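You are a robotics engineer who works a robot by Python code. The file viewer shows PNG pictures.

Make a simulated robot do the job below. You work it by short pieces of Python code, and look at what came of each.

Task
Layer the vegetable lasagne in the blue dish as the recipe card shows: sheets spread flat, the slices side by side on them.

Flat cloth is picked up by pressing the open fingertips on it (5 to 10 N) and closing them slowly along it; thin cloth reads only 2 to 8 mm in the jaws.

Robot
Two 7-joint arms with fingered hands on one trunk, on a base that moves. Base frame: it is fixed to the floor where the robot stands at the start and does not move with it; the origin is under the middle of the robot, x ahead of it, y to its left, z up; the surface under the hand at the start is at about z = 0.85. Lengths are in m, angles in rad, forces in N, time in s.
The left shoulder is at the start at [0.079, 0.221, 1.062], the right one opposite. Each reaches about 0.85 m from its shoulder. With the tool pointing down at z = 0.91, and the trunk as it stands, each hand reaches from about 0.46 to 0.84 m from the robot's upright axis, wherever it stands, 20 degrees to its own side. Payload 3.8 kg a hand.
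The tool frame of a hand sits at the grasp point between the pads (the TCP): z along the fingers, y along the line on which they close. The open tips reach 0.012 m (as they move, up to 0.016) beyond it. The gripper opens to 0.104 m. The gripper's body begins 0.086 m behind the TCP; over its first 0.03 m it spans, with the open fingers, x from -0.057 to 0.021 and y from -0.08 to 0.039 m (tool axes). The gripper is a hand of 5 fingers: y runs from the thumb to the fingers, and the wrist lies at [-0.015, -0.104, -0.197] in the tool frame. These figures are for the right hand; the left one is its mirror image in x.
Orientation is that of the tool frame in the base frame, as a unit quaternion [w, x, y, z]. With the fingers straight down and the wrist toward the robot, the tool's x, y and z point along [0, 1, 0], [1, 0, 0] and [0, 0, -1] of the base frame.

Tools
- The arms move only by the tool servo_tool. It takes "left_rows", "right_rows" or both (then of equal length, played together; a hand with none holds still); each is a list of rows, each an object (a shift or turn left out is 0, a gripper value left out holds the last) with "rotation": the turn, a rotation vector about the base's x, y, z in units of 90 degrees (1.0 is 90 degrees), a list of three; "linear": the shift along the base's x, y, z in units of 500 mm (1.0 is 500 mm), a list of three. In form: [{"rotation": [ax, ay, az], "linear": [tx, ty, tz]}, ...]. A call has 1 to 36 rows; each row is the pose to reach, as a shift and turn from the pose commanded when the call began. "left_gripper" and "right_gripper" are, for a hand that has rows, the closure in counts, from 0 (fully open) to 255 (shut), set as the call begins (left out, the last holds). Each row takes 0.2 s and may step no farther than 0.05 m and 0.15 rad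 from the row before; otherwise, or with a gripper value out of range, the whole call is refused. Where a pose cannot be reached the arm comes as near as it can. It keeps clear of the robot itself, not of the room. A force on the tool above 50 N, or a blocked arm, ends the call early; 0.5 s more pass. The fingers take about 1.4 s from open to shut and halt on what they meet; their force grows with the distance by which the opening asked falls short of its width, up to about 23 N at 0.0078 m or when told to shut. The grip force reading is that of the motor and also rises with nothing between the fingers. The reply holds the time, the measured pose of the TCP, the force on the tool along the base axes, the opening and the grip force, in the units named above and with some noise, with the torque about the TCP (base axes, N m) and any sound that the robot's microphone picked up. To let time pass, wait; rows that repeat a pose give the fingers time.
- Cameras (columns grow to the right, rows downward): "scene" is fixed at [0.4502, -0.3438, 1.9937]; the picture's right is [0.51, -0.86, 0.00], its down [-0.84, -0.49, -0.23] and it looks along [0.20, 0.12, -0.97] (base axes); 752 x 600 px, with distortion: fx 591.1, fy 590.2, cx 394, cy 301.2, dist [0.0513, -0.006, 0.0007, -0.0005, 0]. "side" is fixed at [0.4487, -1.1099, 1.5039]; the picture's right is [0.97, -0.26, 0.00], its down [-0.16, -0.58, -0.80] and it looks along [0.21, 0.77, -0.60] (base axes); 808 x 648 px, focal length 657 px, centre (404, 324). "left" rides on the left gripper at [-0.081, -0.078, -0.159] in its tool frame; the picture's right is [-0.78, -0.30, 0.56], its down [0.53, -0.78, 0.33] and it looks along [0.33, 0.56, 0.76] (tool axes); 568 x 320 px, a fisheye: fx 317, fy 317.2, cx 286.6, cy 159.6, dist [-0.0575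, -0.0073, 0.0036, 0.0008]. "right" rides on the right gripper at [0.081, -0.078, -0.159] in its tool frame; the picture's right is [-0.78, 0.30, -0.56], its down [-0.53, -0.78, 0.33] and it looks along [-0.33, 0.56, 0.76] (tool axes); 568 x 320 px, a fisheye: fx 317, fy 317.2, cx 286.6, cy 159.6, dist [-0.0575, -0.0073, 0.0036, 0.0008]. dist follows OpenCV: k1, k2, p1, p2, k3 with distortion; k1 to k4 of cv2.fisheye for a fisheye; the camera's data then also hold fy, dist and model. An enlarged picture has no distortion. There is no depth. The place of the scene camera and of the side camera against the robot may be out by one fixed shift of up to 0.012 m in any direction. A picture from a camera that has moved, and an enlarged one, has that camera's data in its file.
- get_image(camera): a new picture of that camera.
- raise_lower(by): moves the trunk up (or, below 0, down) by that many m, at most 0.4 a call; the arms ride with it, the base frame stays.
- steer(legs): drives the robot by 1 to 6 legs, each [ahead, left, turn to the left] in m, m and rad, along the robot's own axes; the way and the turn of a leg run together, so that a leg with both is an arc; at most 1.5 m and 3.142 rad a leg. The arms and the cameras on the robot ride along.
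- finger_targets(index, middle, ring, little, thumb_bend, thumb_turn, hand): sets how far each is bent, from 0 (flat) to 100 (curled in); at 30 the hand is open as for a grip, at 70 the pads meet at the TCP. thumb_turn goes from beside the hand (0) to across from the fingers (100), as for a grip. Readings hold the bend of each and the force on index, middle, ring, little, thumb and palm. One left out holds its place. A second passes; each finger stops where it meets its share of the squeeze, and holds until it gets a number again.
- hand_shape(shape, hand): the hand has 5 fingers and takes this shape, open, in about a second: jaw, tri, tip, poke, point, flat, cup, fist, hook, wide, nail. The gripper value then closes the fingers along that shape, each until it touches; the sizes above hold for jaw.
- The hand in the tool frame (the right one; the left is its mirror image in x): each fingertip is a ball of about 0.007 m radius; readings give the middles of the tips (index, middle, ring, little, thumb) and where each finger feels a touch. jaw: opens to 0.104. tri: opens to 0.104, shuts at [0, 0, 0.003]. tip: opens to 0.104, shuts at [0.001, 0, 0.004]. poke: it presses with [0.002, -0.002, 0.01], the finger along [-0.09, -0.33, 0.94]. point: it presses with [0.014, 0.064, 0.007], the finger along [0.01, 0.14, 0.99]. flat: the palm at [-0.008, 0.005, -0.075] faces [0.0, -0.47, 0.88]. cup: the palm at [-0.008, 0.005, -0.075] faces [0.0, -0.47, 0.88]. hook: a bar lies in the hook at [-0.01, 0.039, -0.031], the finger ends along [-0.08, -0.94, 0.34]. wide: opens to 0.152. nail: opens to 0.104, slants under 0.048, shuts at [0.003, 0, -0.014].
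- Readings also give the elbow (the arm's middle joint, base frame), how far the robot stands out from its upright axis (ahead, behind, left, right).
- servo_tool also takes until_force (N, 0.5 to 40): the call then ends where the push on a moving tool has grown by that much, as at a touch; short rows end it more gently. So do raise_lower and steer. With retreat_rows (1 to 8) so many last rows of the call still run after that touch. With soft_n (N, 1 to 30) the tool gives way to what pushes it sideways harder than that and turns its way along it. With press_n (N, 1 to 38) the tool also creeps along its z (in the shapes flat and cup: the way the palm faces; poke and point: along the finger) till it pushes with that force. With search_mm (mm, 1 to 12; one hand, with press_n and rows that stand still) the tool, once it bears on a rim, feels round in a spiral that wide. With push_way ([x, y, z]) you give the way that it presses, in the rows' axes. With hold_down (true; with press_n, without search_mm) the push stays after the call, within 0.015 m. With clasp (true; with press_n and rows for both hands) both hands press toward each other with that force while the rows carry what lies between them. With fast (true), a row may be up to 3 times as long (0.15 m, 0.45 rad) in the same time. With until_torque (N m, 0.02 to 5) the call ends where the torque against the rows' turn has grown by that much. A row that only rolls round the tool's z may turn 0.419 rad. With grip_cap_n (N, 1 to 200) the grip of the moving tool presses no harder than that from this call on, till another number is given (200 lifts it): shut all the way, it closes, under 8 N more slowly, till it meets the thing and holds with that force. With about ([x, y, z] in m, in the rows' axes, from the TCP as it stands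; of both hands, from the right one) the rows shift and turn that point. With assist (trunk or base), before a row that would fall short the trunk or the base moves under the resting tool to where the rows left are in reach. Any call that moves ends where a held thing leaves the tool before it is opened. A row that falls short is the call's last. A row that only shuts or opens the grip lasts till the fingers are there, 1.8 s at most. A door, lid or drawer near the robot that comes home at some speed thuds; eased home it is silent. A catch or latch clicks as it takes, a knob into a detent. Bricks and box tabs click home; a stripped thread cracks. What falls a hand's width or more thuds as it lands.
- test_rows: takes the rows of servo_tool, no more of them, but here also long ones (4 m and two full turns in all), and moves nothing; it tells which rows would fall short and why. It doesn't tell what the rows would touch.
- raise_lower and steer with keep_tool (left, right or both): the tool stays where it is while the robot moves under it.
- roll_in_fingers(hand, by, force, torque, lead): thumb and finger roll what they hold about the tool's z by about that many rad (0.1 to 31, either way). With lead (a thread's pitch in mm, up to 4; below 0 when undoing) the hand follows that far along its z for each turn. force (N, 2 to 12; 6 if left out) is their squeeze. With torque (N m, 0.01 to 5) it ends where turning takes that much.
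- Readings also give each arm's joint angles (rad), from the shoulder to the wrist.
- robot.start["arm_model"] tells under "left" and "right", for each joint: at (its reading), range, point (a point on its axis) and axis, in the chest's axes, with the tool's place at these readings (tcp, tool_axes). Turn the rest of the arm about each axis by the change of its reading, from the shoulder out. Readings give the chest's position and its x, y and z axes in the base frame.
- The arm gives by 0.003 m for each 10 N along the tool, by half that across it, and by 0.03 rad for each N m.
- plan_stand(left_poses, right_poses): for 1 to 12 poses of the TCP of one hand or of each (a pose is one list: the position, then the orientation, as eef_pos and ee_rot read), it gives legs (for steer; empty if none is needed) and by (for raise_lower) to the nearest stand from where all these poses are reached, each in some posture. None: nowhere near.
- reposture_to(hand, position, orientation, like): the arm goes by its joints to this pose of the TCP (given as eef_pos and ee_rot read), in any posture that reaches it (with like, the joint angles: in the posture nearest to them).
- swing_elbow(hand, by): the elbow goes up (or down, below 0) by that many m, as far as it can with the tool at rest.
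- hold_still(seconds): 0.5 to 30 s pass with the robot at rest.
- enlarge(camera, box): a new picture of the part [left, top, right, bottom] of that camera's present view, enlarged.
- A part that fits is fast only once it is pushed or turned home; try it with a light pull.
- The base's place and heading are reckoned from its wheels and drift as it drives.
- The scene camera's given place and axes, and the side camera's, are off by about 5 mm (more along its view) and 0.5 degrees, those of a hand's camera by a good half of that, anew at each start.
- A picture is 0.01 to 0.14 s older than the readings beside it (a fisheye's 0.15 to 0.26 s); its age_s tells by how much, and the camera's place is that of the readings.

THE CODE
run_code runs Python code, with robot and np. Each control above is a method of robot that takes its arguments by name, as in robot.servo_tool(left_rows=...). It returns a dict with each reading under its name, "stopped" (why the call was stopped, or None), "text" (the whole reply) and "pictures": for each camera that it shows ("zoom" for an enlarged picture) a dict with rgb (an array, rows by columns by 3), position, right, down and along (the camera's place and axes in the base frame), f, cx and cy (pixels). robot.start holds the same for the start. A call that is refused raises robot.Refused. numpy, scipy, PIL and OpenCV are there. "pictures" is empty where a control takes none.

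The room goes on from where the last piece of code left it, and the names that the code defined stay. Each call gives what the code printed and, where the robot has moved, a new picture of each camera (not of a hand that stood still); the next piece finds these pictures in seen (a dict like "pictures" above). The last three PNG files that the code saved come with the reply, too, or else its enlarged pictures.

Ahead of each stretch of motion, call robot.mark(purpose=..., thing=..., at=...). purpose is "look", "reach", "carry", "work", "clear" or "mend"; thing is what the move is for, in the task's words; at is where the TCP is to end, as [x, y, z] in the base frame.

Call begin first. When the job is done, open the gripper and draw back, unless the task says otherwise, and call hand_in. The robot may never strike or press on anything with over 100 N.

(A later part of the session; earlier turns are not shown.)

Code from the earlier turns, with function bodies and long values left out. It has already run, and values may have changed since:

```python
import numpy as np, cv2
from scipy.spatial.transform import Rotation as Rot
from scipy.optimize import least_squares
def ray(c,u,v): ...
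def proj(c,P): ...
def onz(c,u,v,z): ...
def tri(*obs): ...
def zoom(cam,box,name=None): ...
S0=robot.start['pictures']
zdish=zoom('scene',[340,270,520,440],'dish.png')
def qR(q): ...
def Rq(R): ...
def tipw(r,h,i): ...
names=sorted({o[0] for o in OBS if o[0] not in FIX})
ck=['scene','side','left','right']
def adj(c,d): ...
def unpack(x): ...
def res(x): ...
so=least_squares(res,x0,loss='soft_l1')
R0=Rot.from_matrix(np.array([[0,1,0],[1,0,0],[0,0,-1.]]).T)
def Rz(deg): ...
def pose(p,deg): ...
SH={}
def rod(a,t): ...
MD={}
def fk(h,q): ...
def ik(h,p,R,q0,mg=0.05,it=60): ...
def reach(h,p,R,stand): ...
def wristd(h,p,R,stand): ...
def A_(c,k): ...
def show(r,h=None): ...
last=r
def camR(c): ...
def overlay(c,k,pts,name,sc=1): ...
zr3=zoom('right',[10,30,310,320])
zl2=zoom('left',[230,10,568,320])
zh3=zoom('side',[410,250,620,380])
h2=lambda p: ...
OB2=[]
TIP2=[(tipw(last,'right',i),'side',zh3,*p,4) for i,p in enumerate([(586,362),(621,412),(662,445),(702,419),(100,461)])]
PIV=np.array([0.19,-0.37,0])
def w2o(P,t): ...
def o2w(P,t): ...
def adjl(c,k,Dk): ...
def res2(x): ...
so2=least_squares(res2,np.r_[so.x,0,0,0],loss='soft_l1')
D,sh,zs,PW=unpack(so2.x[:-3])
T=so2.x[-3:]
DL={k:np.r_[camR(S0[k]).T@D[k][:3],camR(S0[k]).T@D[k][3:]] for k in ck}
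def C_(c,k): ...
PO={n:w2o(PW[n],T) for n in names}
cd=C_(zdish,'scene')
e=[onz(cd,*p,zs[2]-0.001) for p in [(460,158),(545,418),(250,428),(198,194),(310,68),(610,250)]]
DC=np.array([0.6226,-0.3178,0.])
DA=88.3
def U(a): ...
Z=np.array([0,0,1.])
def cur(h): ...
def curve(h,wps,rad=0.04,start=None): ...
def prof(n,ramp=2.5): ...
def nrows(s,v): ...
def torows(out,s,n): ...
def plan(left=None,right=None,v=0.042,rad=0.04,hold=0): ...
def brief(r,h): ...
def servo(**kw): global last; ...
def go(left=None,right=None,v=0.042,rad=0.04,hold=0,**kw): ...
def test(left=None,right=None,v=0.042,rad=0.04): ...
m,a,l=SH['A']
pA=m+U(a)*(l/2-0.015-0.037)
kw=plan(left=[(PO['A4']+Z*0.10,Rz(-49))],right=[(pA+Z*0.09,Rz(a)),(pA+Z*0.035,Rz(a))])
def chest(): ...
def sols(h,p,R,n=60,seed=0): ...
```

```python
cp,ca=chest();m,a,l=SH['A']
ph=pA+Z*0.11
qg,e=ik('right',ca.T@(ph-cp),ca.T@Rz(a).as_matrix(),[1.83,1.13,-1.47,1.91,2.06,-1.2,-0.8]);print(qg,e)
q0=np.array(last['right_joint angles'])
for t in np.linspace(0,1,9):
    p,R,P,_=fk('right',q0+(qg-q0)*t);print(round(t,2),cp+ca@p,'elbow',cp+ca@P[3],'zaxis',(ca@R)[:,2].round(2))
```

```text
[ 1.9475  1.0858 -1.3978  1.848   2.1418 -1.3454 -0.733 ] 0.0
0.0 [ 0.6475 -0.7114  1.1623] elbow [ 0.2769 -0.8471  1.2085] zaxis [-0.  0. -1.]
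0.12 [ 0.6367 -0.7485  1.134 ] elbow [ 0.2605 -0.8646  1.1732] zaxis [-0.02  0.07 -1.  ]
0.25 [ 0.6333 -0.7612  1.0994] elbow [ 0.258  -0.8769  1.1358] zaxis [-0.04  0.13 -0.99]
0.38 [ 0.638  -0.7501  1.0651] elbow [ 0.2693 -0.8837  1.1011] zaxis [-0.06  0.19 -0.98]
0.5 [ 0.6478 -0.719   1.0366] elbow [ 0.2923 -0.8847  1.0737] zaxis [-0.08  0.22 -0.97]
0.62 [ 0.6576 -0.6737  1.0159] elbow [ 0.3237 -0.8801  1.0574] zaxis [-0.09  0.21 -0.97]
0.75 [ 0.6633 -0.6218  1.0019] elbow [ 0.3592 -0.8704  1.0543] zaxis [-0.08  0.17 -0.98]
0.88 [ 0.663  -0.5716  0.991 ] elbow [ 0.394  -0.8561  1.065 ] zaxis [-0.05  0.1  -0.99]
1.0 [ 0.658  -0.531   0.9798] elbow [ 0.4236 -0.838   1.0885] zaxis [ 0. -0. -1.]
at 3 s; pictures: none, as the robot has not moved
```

```python
robot.mark(purpose='reach',thing='the first pasta sheet',at=[float(x) for x in pA+Z*0.015])
last=robot.reposture_to(hand='right',position=[float(x) for x in ph],orientation=[float(x) for x in Rq(Rz(a))],like=[float(x) for x in qg]);brief(last,'right');print(last['right_joint angles'])
r=go(left=[(PO['A4']+Z*0.10,Rz(-49))],right=[(pA+Z*0.028,Rz(a))],right_gripper=108)
print(r['right_fingertips'],r['right_bend'],r['left_joint angles'],r['right_joint angles'])
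```

```text
right t 6.4 stop None pos [ 0.6585 -0.5309  0.9792] rpy [ 0.2  0.1 87.4] F [-0.3, -0.3, 0.5] w 0.1033 gf 0.0 ff [0.0, 0.0, 0.0, 0.0, 0.0, 0.0] elbow [0.4234, -0.8356, 1.0775]
[1.88, 1.075, -1.314, 1.843, 2.115, -1.379, -0.717]
left t 8.6 stop None pos [ 0.7401 -0.0788  0.9728] rpy [  0.1  -0.  -48.7] F [0.4, -0.5, -0.4] w 0.1039 gf 0.0 ff [0.0, 0.0, 0.0, 0.0, 0.0, 0.1] elbow [0.4249, 0.0861, 0.9826]
right t 8.6 stop None pos [ 0.6569 -0.5307  0.8982] rpy [-0.1 -0.2 87.4] F [0.3, 0.0, 0.3] w 0.0597 gf 0.0 ff [0.1, 0.1, 0.1, 0.1, 0.0, 0.0] elbow [0.4128, -0.8426, 1.0529]
[[0.0059, 0.0368, 0.0036], [-0.0114, 0.0375, 0.0034], [-0.0266, 0.0376, 0.0002], [-0.042, 0.0358, -0.0113], [0.0003, -0.0381, 0.0026]] [47.0, 47.0, 47.0, 48.0, 48.0, 100.0] [1.189, 0.967, -0.382, 1.676, 1.497, -1.623, -0.37] [1.726, 1.127, -1.37, 1.915, 2.023, -1.222, -0.798]
at 9 s; pictures: scene, right, left, side
```

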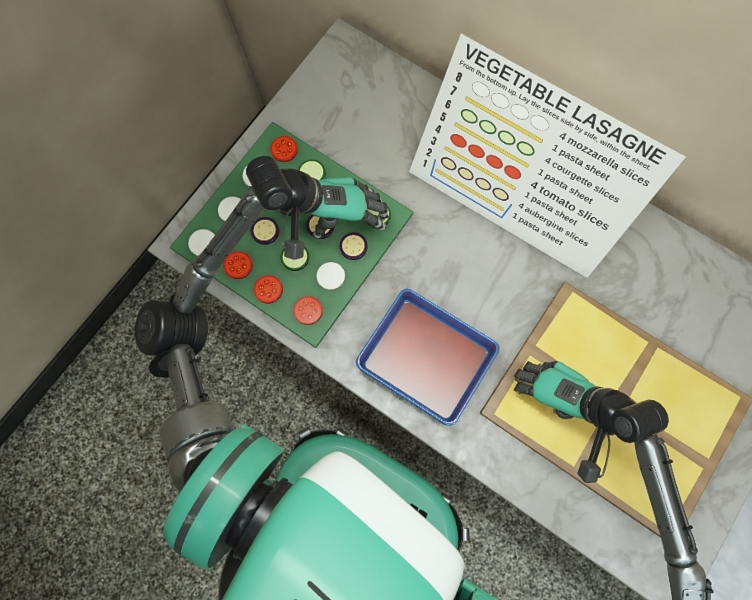

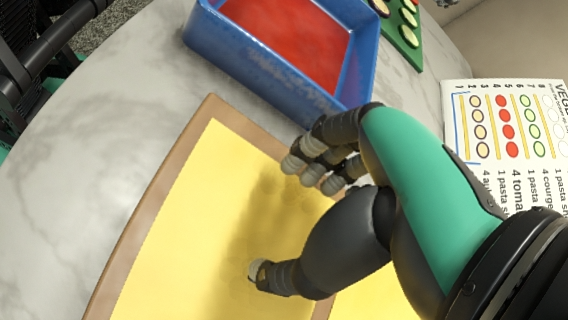

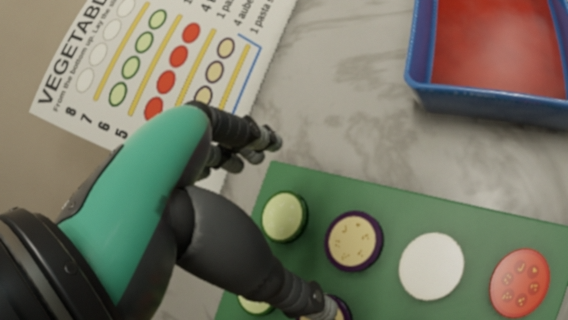

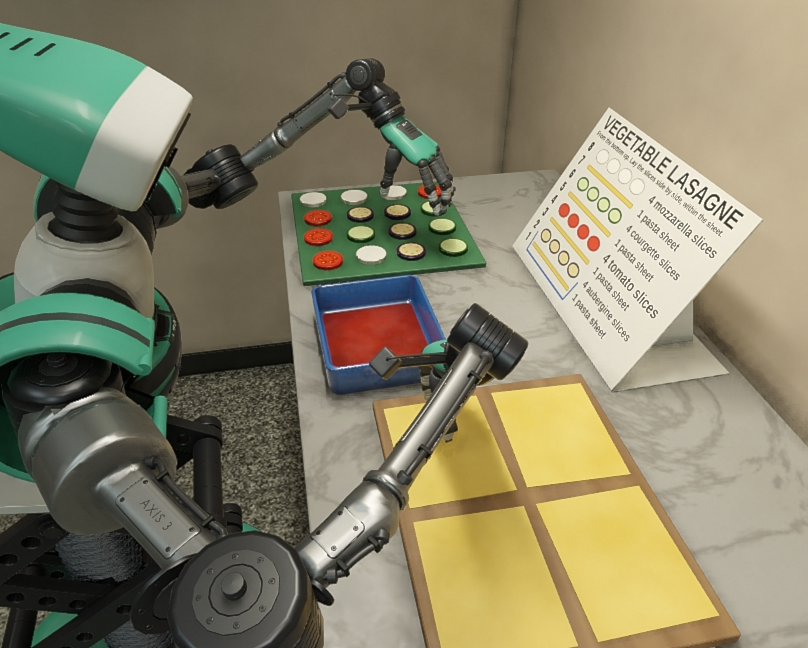

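```python
z=zoom('right',[180,80,400,310])
tp=[tipw(last,'right',i) for i in (0,1,2,4)]
overlay(z,'right',[PO[n] for n in names]+tp+[np.r_[p[:2],0.8698] for p in tp],'a.png',2)
z=zoom('left',[250,100,568,320]);overlay(z,'left',[PO[n] for n in names],'b.png',2)
```

```text
at 9 s; pictures: a.png, b.png
```

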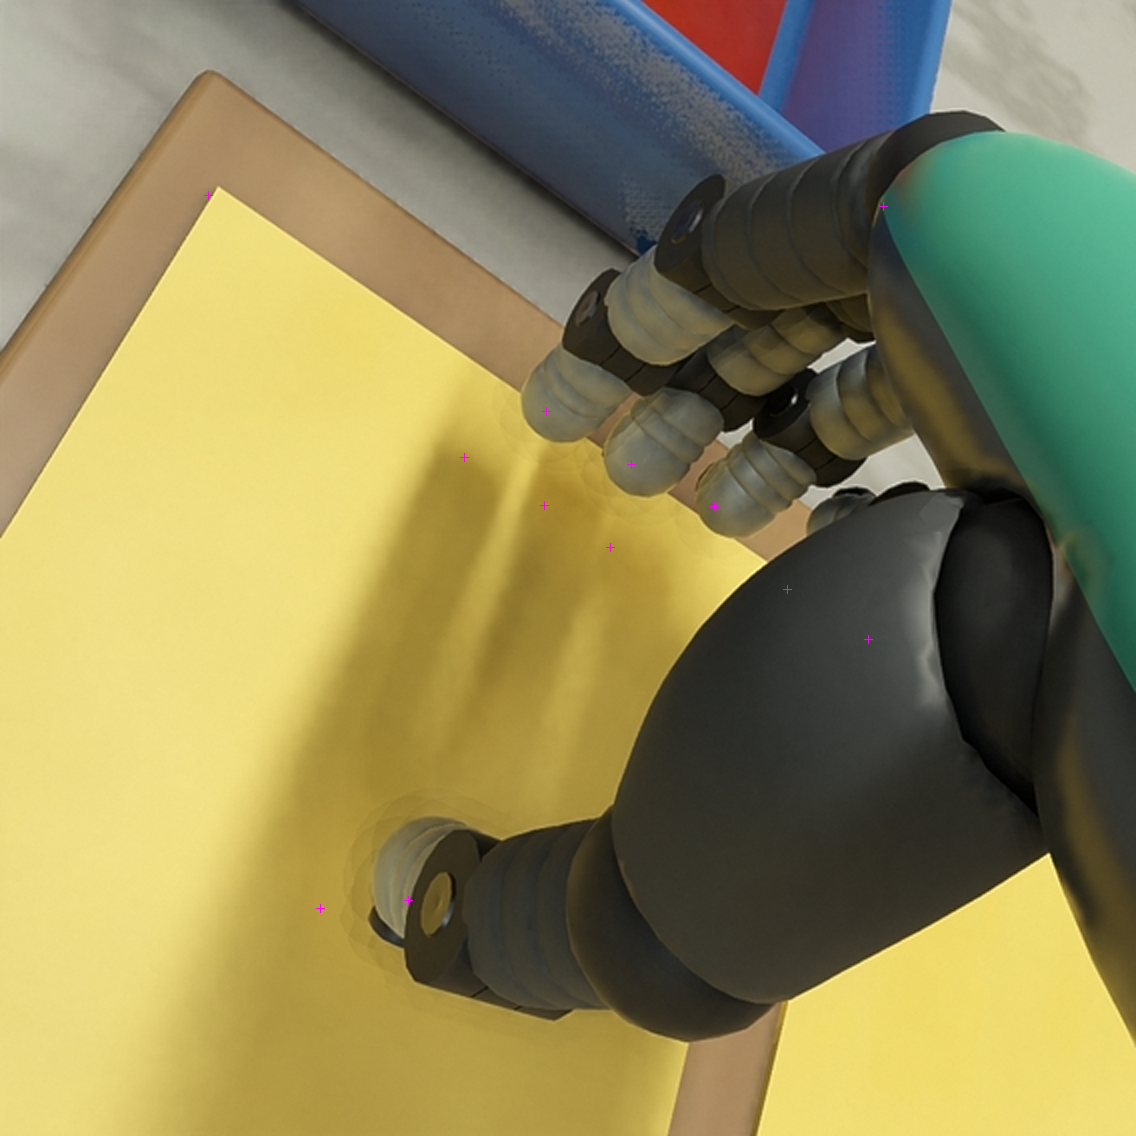

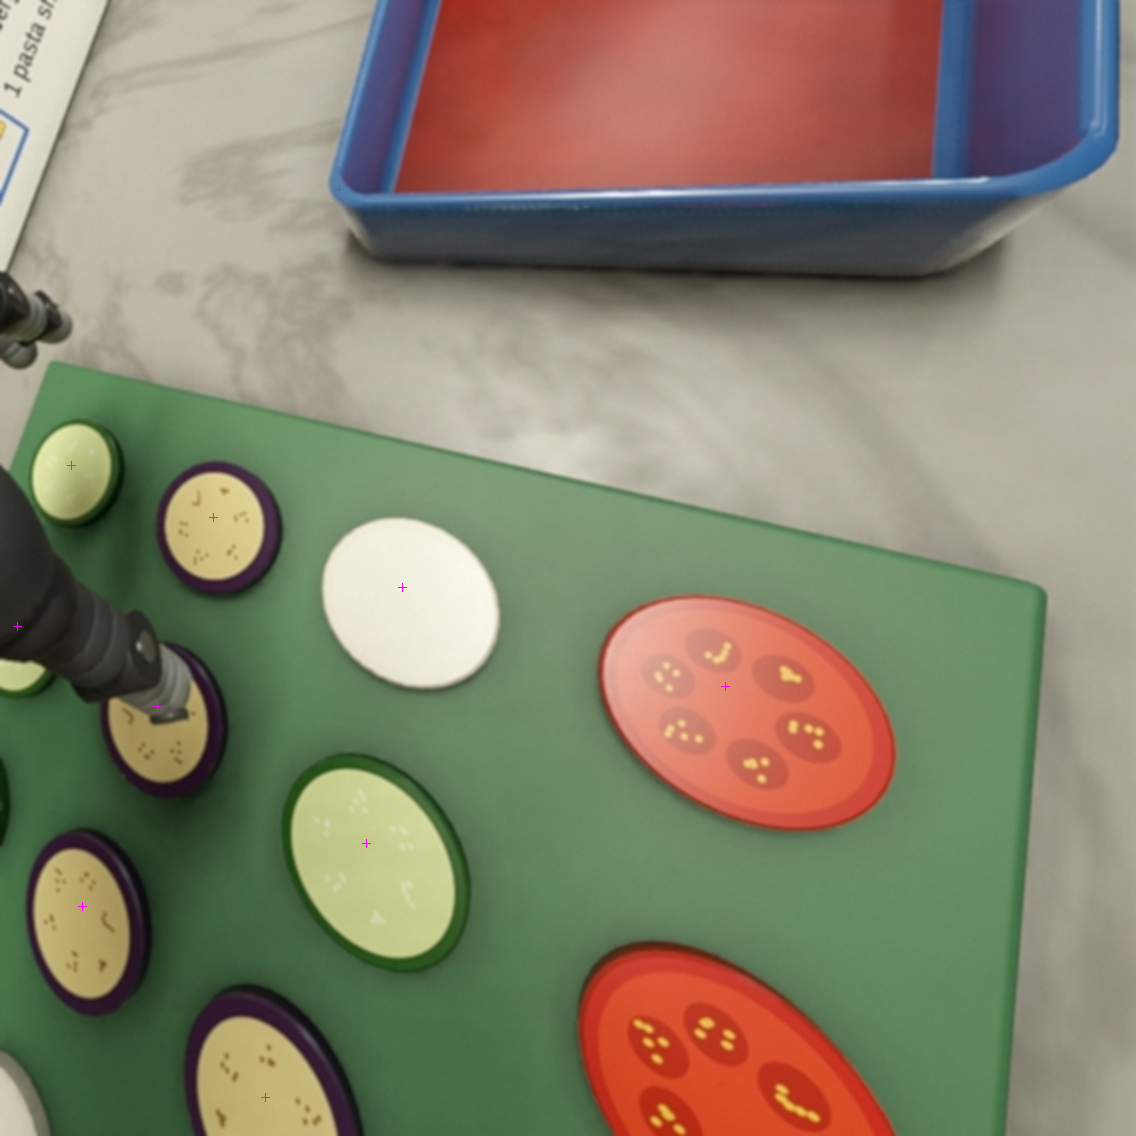

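```python
STILL={'linear':[0,0,0],'rotation':[0,0,0]}
def lin(*ds): return [{'linear':[float(x)/0.5 for x in d],'rotation':[0,0,0]} for d in ds]
r=servo(right_rows=lin(*[(0,0,-0.005*i) for i in range(1,7)]),until_force=3)
print(r['right_fingertips'])
r=servo(right_rows=[STILL]*4,press_n=7);print(r['right_fingertips'])
```

```text
right t 10.3 stop stopped in row 6 (right hand): the force on the tool changed by as much as was asked; the commanded pose now lies on the row's line, as far along as the tool got pos [ 0.6563 -0.5299  0.878 ] rpy [-0.1 -0.2 87.4] F [0.1, -0.1, 0.2] w 0.0597 gf 0.1 ff [0.0, 0.1, 0.0, 0.1, 0.0, 0.0] elbow [0.414, -0.8437, 1.0485]
[[0.0059, 0.0368, 0.0036], [-0.0114, 0.0375, 0.0034], [-0.0266, 0.0376, 0.0002], [-0.042, 0.0358, -0.0113], [0.0003, -0.0381, 0.0026]]
right t 11.2 stop None pos [ 0.6562 -0.5297  0.8777] rpy [-0.4 -0.4 87.3] F [0.2, -0.3, 6.1] w 0.0597 gf 0.1 ff [0.0, 0.1, 0.0, 0.0, 0.0, 0.1] elbow [0.4122, -0.8422, 1.0478]
[[0.0059, 0.0368, 0.0036], [-0.0114, 0.0375, 0.0034], [-0.0266, 0.0376, 0.0002], [-0.042, 0.0358, -0.0113], [0.0003, -0.0381, 0.0026]]
at 11 s; pictures: scene, right, side
```

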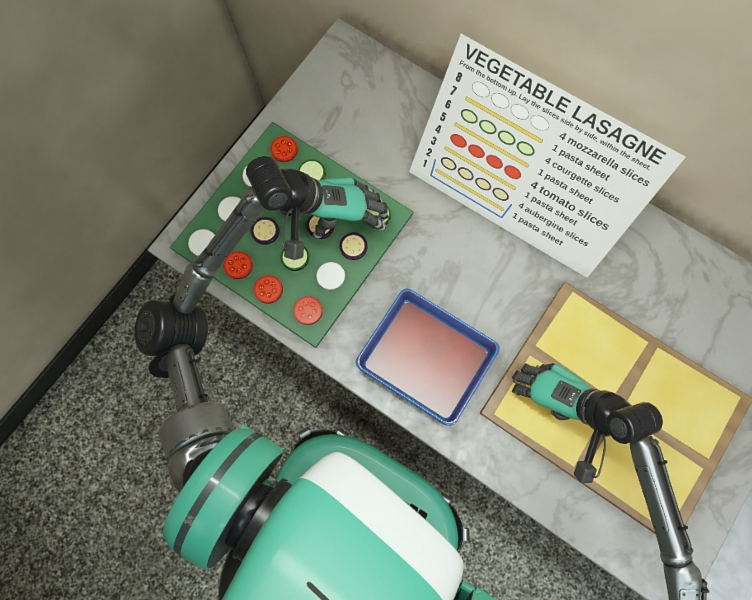

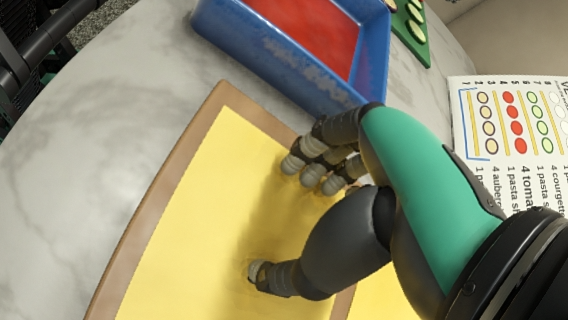

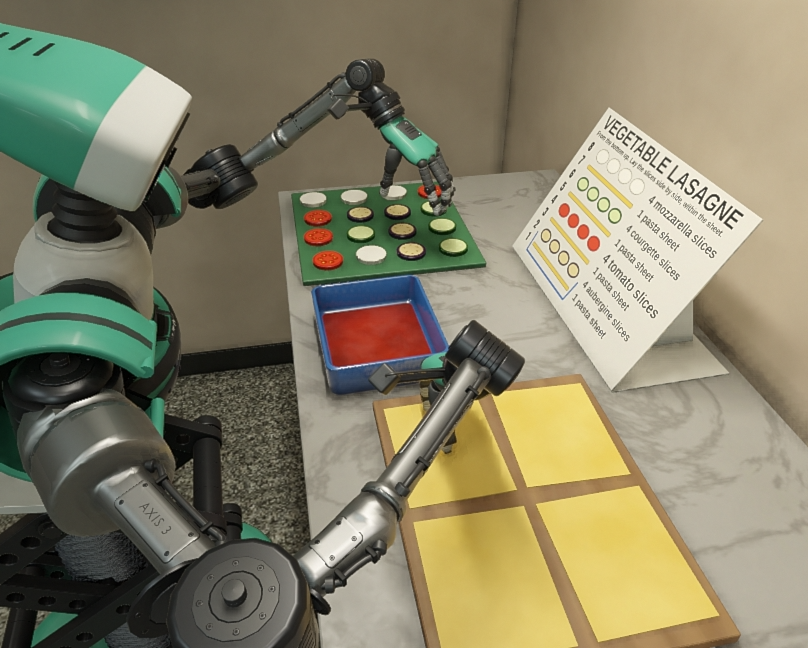

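```python
print(last['right_wrist_torque'])
r=servo(right_rows=[STILL]*10,press_n=7,right_gripper=255,grip_cap_n=7.5);print(r['right_fingertips'],r['right_wrist_torque'])
z=zoom('right',[150,60,400,310],'a.png');z=zoom('scene',[470,310,630,480],'b.png');z=zoom('side',[360,360,560,520],'c.png')
```

```text
[0.04, 0.01, 0.01]
right t 13.8 stop None pos [ 0.6575 -0.5329  0.8778] rpy [-0.3 -0.  87.3] F [0.1, -3.7, 7.0] w 0.0282 gf 7.5 ff [0.1, 0.0, 0.0, 0.0, 0.0, 0.0] elbow [0.415, -0.8452, 1.0488]
[[0.0052, 0.0172, 0.003], [-0.0107, 0.01, 0.0033], [-0.0268, 0.0115, 0.0009], [-0.0435, 0.0425, -0.0123], [-0.0002, -0.0267, 0.004]] [-0.22, 0.03, 0.03]
at 15 s; pictures: scene, right, side, a.png, b.png, c.png
```

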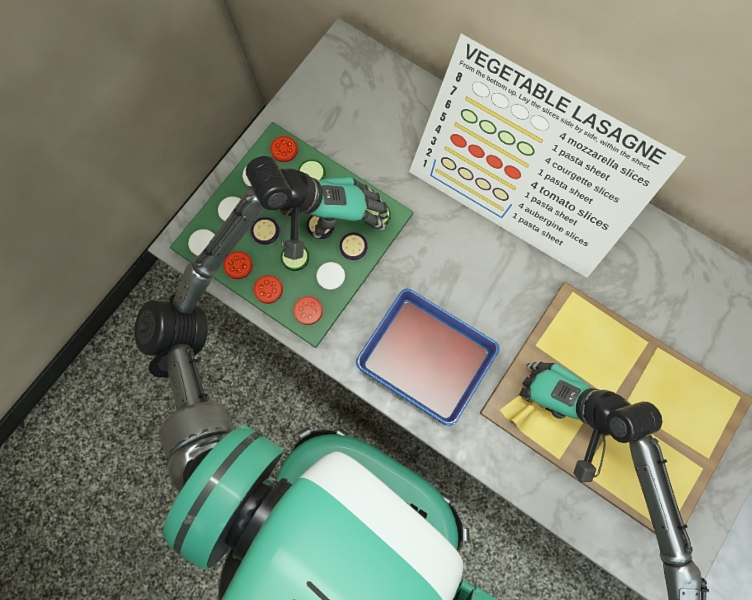

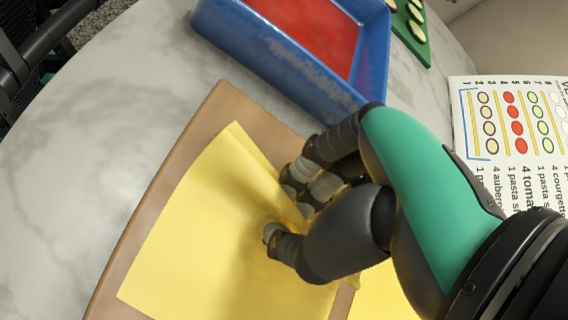

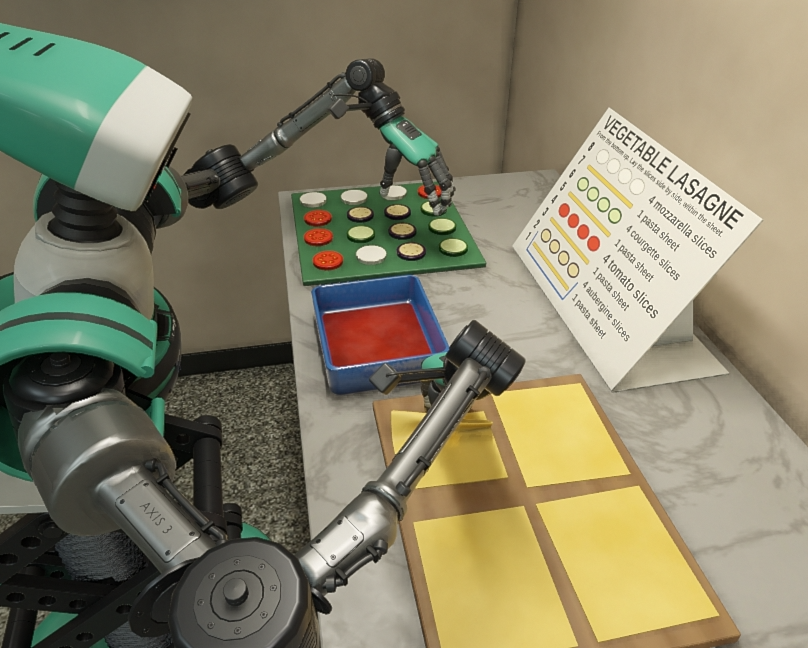

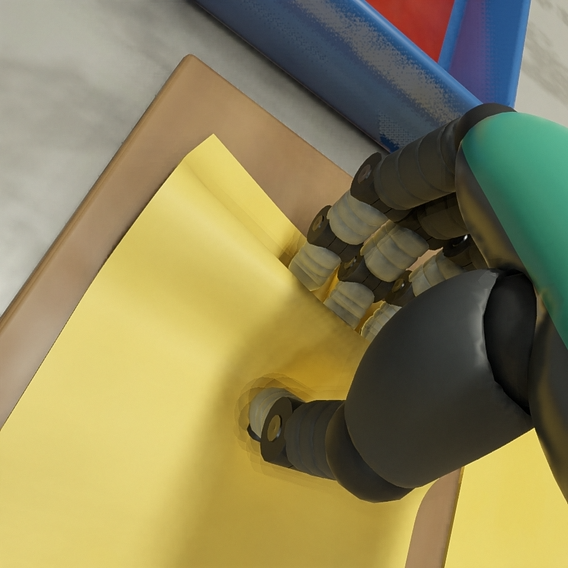

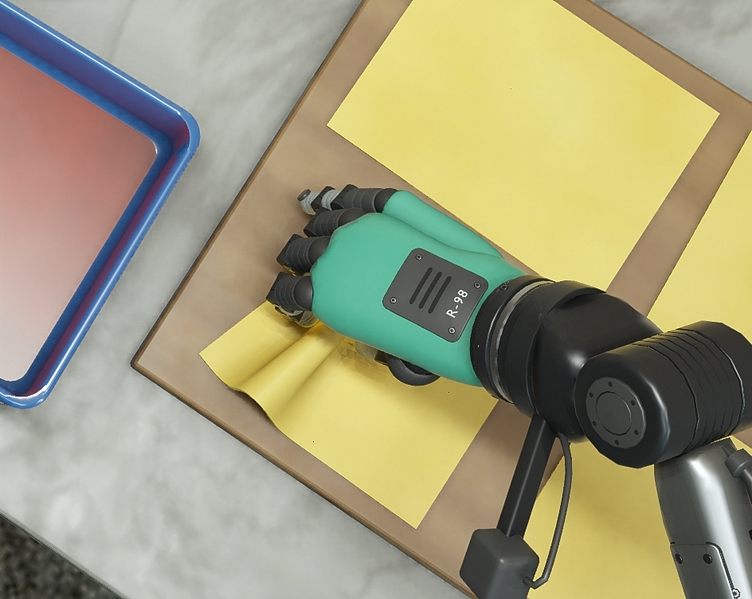

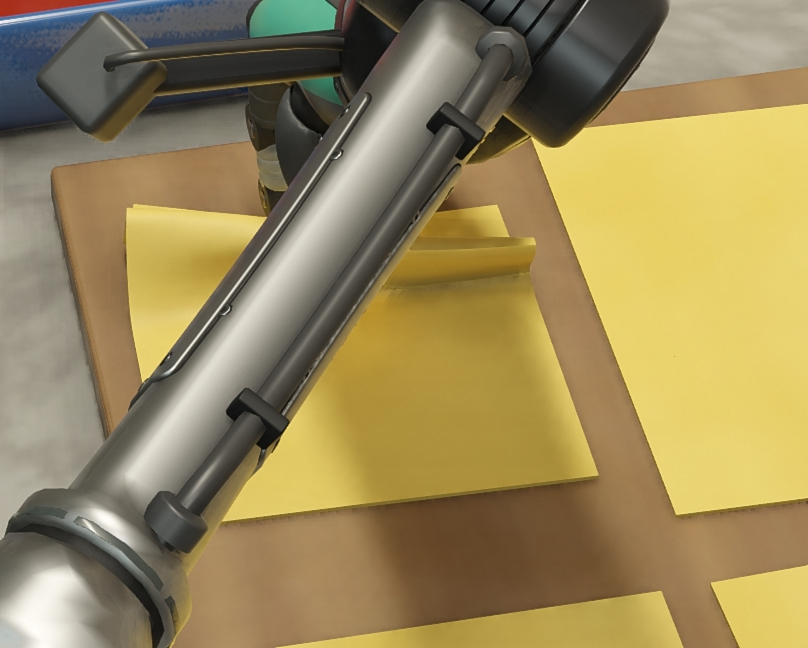

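```python
r=servo(right_rows=[STILL]*5,press_n=5,right_gripper=255,grip_cap_n=20);print(r['right_fingertips'],r['right_wrist_torque'])
z=zoom('right',[150,60,400,310],'a.png');z=zoom('scene',[470,310,630,480],'b.png');z=zoom('side',[360,360,560,520],'c.png')
```

```text
right t 16.9 stop None pos [ 0.6585 -0.5307  0.8782] rpy [-0.5 -0.1 87.3] F [1.2, 0.6, 4.6] w 0.0036 gf 19.5 ff [0.1, 0.0, 0.0, 0.0, 0.0, 0.1] elbow [0.4098, -0.8457, 1.0488]
[[0.0044, 0.0049, 0.003], [-0.0104, -0.0001, 0.004], [-0.0276, -0.0018, 0.0003], [-0.0436, 0.0399, -0.012], [0.0006, -0.01, 0.0014]] [-0.04, -0.01, 0.02]
at 17 s; pictures: scene, right, side, a.png, b.png, c.png
```

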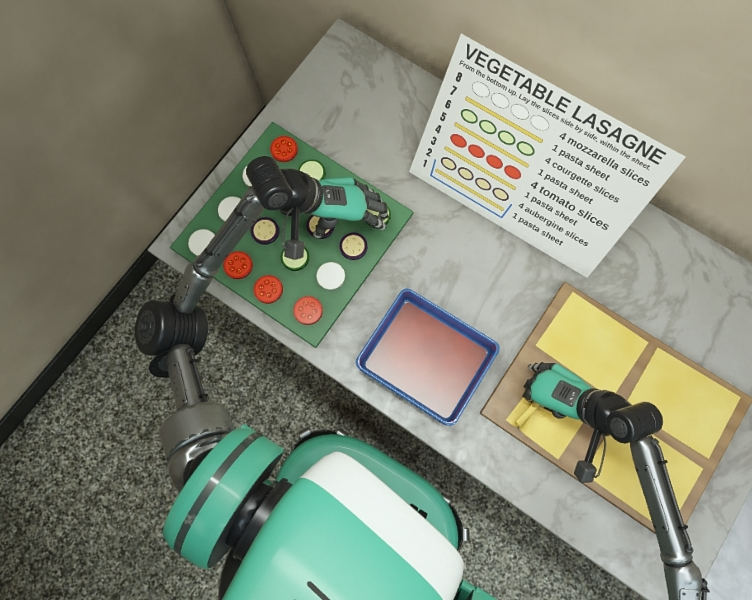

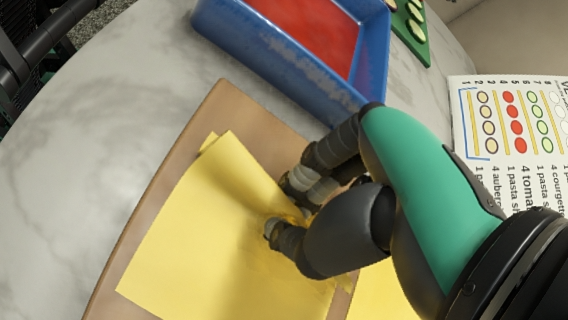

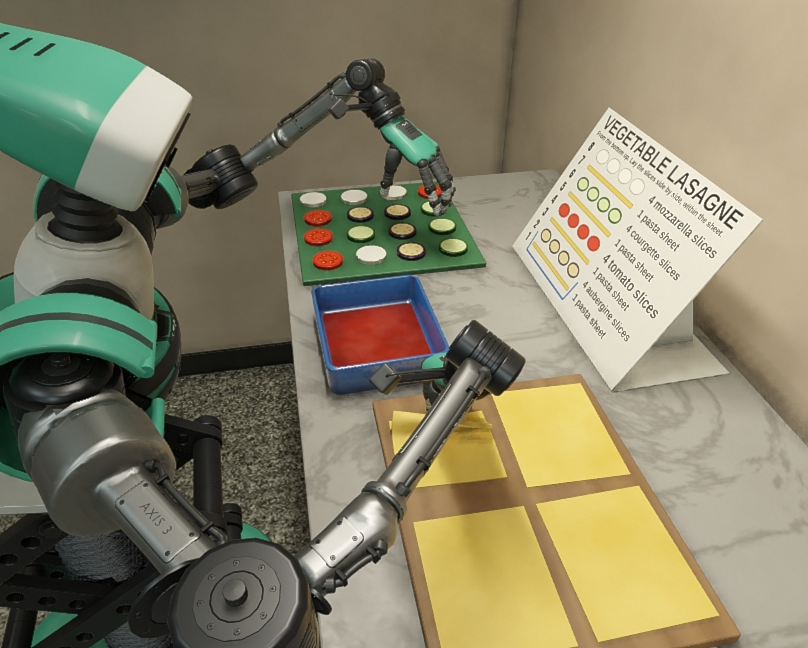

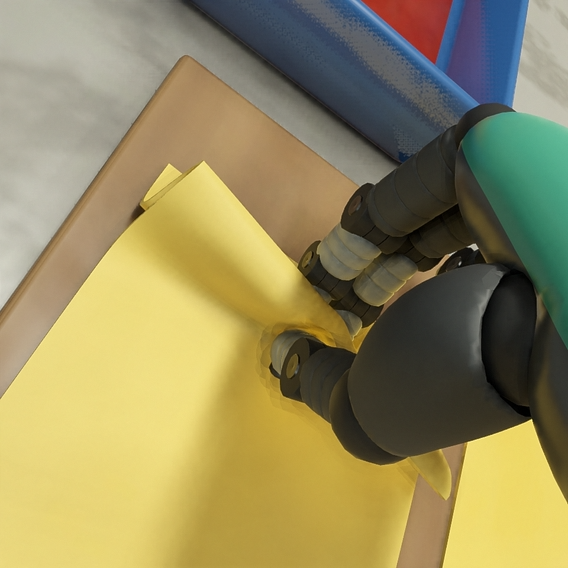

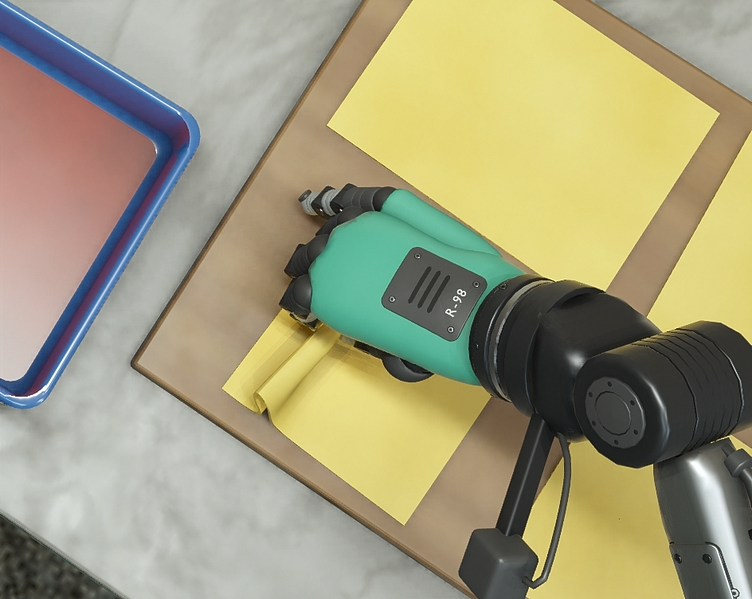

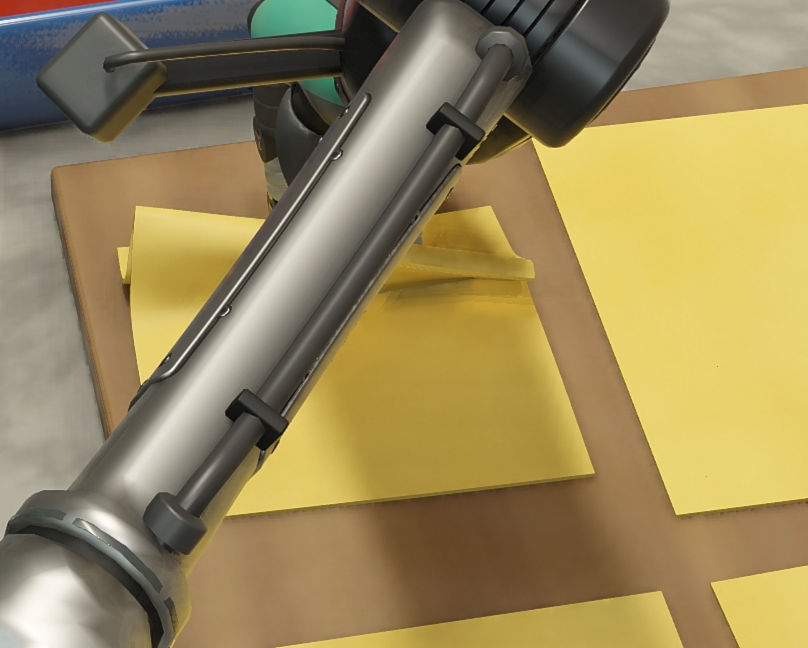

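```python
p,R=cur('right')
cs=C_(z,'side');print('free end',onz(cs,594,473,0.868),onz(cs,230,514,0.868))
tgt=np.array([DC[0]+0.012,-0.47,1.025])
robot.mark(purpose='carry',thing='the first pasta sheet',at=[float(x) for x in DC+Z*0.868+U(DA)*0.01])
r=go(right=[(p+Z*0.12,Rz(87.5)),(tgt,Rz(DA))],v=0.028,hold=1)
z1=zoom('right',[100,60,400,320],'a.png');z2=zoom('scene',[430,290,590,460],'b.png');z3=zoom('side',[320,240,540,460],'c.png')
```

```text
free end [ 0.7146 -0.6266  0.868 ] [ 0.6038 -0.6138  0.868 ]
right t 19.2 stop None pos [ 0.6334 -0.4715  1.0224] rpy [ 0.3 -0.2 88.5] F [-0.1, -0.1, -0.5] w 0.0035 gf 19.7 ff [0.0, 0.0, 0.0, 0.0, 0.0, 0.0] elbow [0.4543, -0.8143, 1.0965]
at 20 s; pictures: scene, right, side, a.png, b.png, c.png
```

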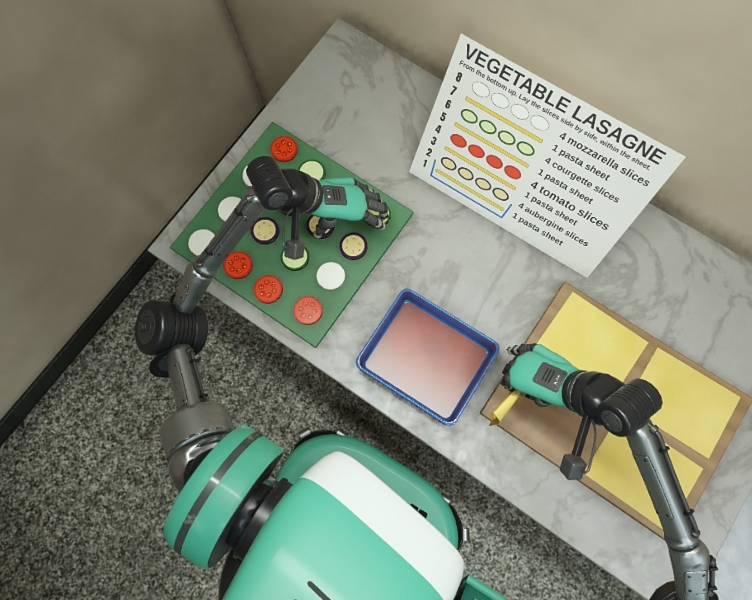

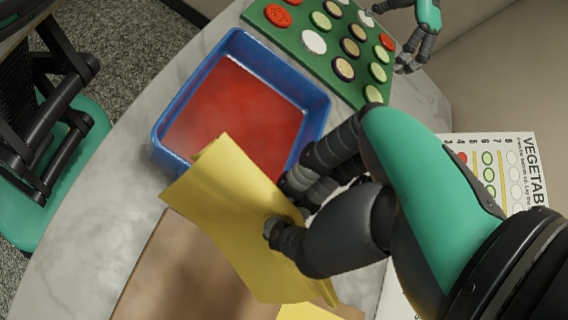

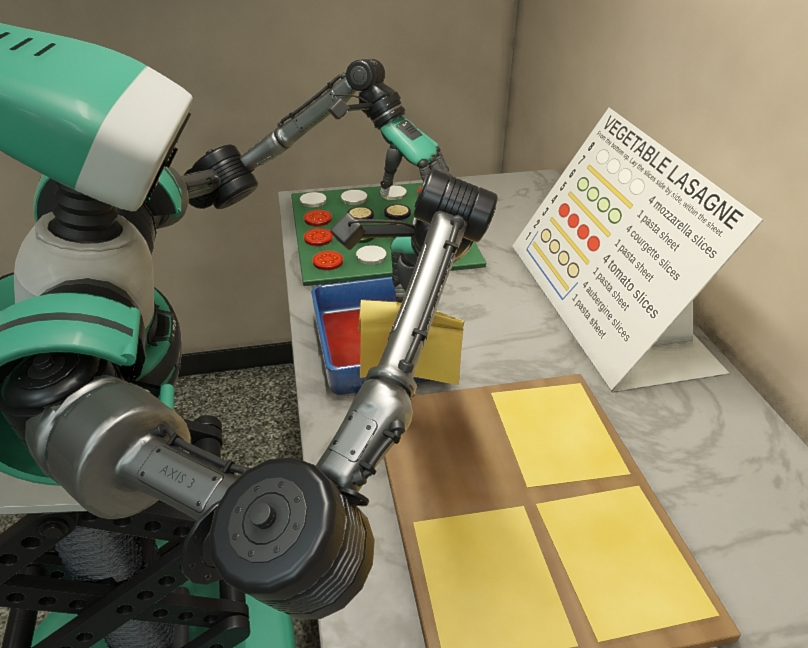

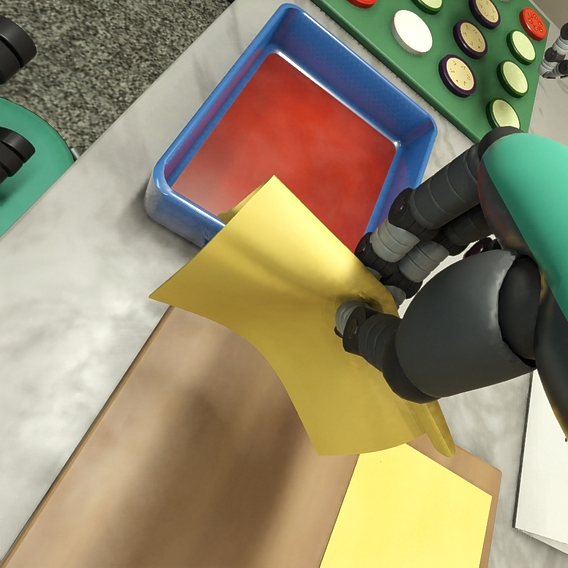

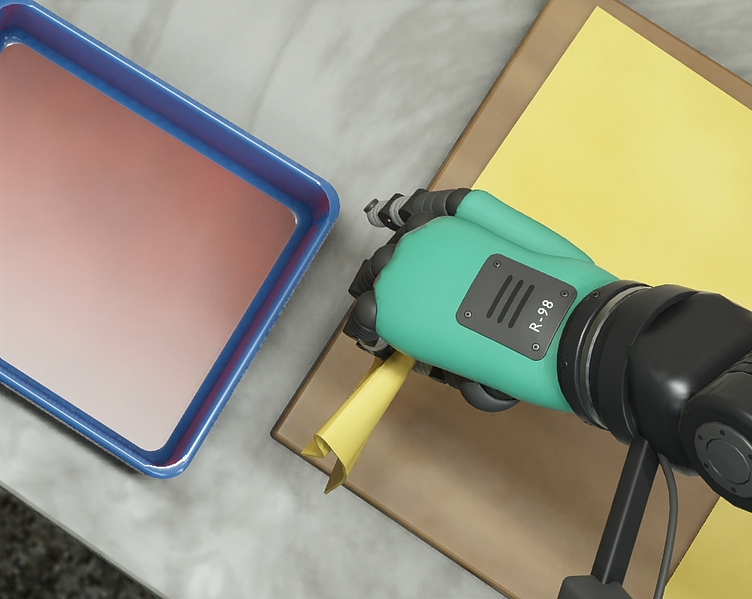

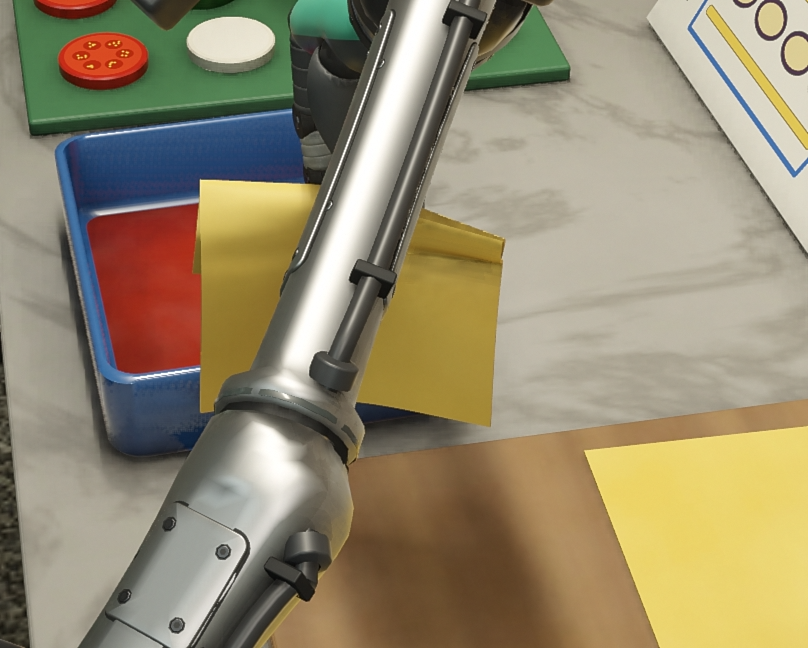

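```python
c1,c2,c3=C_(z1,'right'),C_(z2,'scene'),C_(z3,'side');p,R=cur('right')
for nm,ob in dict(nb=[(c1,149,296),(c2,326,493),(c3,201,412)],fb=[(c1,319,455),(c3,491,427)],nt=[(c1,274,176),(c3,201,180)],ft=[(c1,452,455),(c3,504,240)],short=[(c2,301,454),(c3,193,272)]).items():
    P,e=tri(*ob);print(nm,P,e,'rel',P-p)
print(last['right_fingertips'])
```

```text
nb [ 0.5644 -0.4834  0.9359] [0.0007, 0.0006, 0.0005] rel [-0.069  -0.0119 -0.0865]
fb [ 0.6849 -0.5199  0.9315] [0.001, 0.001] rel [ 0.0515 -0.0484 -0.0909]
nt [ 0.575  -0.45    1.0351] [0.0004, 0.0004] rel [-0.0584  0.0215  0.0127]
ft [ 0.6885 -0.5134  1.029 ] [0.0007, 0.0007] rel [ 0.0551 -0.0419  0.0066]
short [ 0.5683 -0.4569  0.9928] [0.0006, 0.0006] rel [-0.0651  0.0146 -0.0296]
[[0.0051, 0.005, 0.0025], [-0.0104, -0.0001, 0.004], [-0.0276, -0.0018, 0.0003], [-0.0436, 0.0399, -0.012], [0.0006, -0.01, 0.0014]]
at 20 s; pictures: none, as the robot has not moved
```

```python
u=U(DA);w=U(DA-90)
def dp(al,ac,z): return DC+u*al+w*ac+Z*z
wp=[(dp(-0.052,0.001,1.015),Rz(DA+15)),(dp(-0.056,0.001,0.955),Rz(DA+15))]
test(right=wp+[(dp(-0.025,0.001,0.905),Rz(DA+8)),(dp(0.005,0,0.872),Rz(DA+3))])
r=go(right=wp,v=0.022,rad=0.03)
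z1=zoom('right',[100,60,400,320],'a.png');z2=zoom('scene',[340,270,520,440],'b.png');z3=zoom('side',[290,240,490,410],'c.png')
```

```text
every row is in reach
right fingertips at the last pose, as now bent (base frame): [[0.616, -0.307, 0.869], [0.632, -0.312, 0.868], [0.649, -0.312, 0.873], [0.664, -0.27, 0.884], [0.621, -0.322, 0.871]]
right t 24.0 stop None pos [ 0.623  -0.3711  0.9543] rpy [  0.1   0.2 103.1] F [-0.3, 0.4, -0.7] w 0.0035 gf 19.7 ff [0.1, 0.0, 0.0, 0.0, 0.0, 0.0] elbow [0.508, -0.7504, 1.076]
at 25 s; pictures: scene, right, side, a.png, b.png, c.png
```

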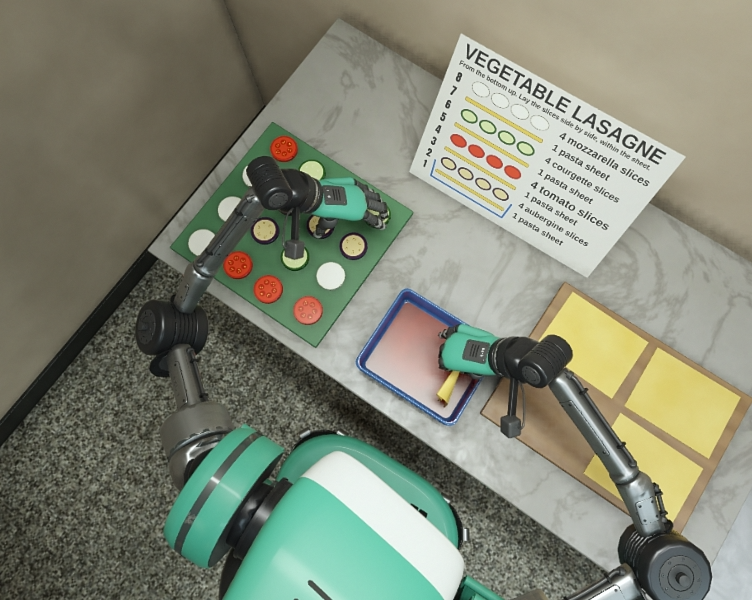

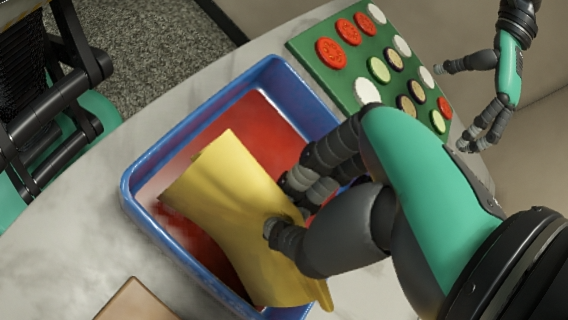

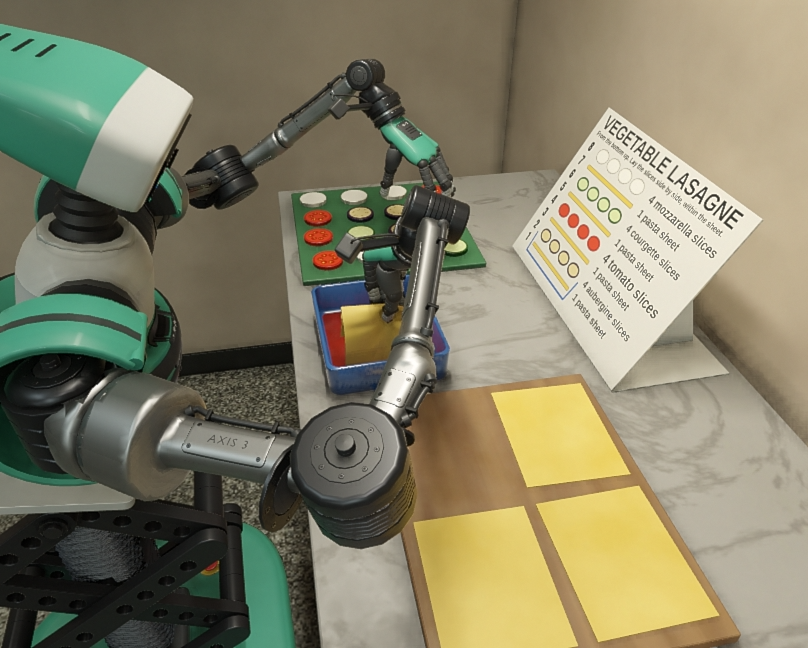

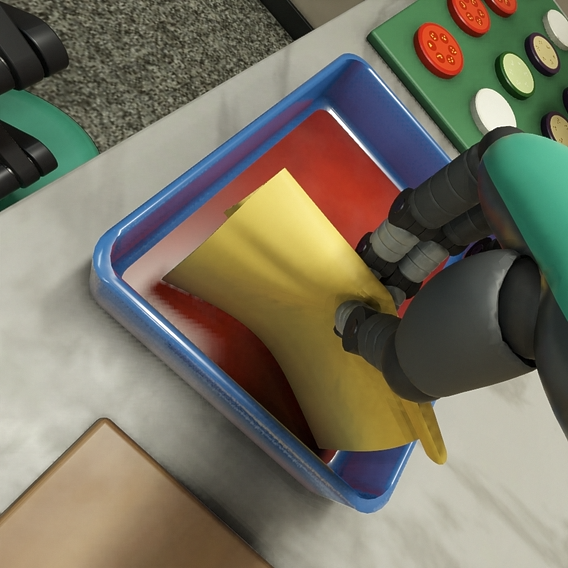

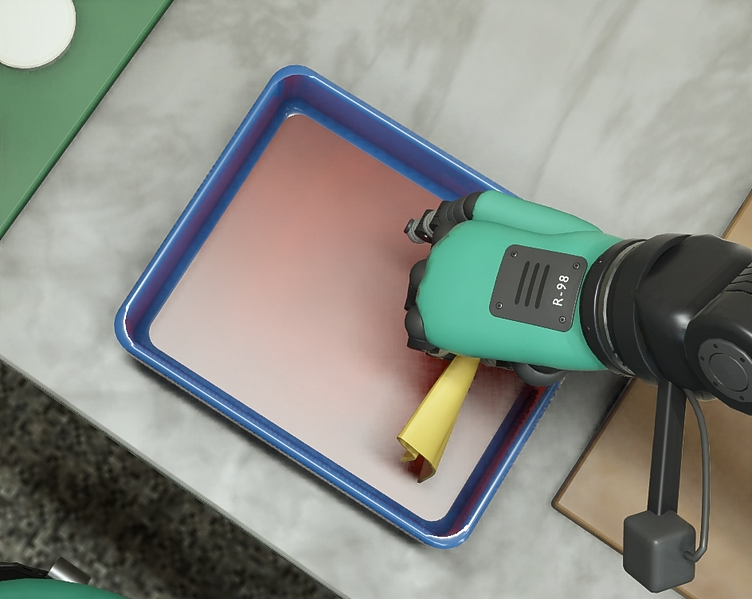

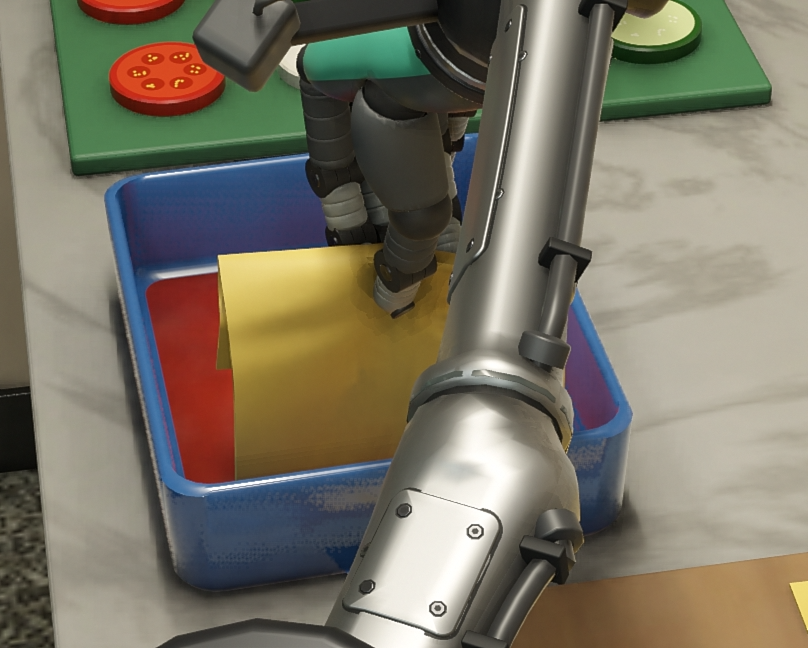

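```python
def ind(P): return np.array([(P-DC)@u,(P-DC)@w,P[2]])
c1,c2,c3=C_(z1,'right'),C_(z2,'scene'),C_(z3,'side')
P,e=tri((c1,162,279),(c2,420,483));print(ind(P),e)
for zz in(0.858,0.862,0.866):print(ind(onz(c1,318,448,zz)),ind(onz(c1,262,340,zz)))
print('sauce corners',ind(onz(c1,122,276,0.858)),ind(onz(c1,322,109,0.858)),ind(onz(c1,328,462,0.858)))
print(tri((c1,322,109),(c2,150,337),(c3,148,283)))
```

```text
[-0.0721 -0.0613  0.8493] [0.0002, 0.0002]
[-0.0845  0.0652  0.858 ] [-0.0621  0.0013  0.858 ]
[-0.0856  0.0633  0.862 ] [-0.0635  0.0004  0.862 ]
[-0.0866  0.0614  0.866 ] [-0.0649 -0.0005  0.866 ]
sauce corners [-0.0868 -0.0753  0.858 ] [ 0.0927 -0.074   0.858 ] [-0.0864  0.0749  0.858 ]
(array([ 0.5512, -0.2237,  0.8595]), [0.0006, 0.0001, 0.0005])
at 25 s; pictures: none, as the robot has not moved
```

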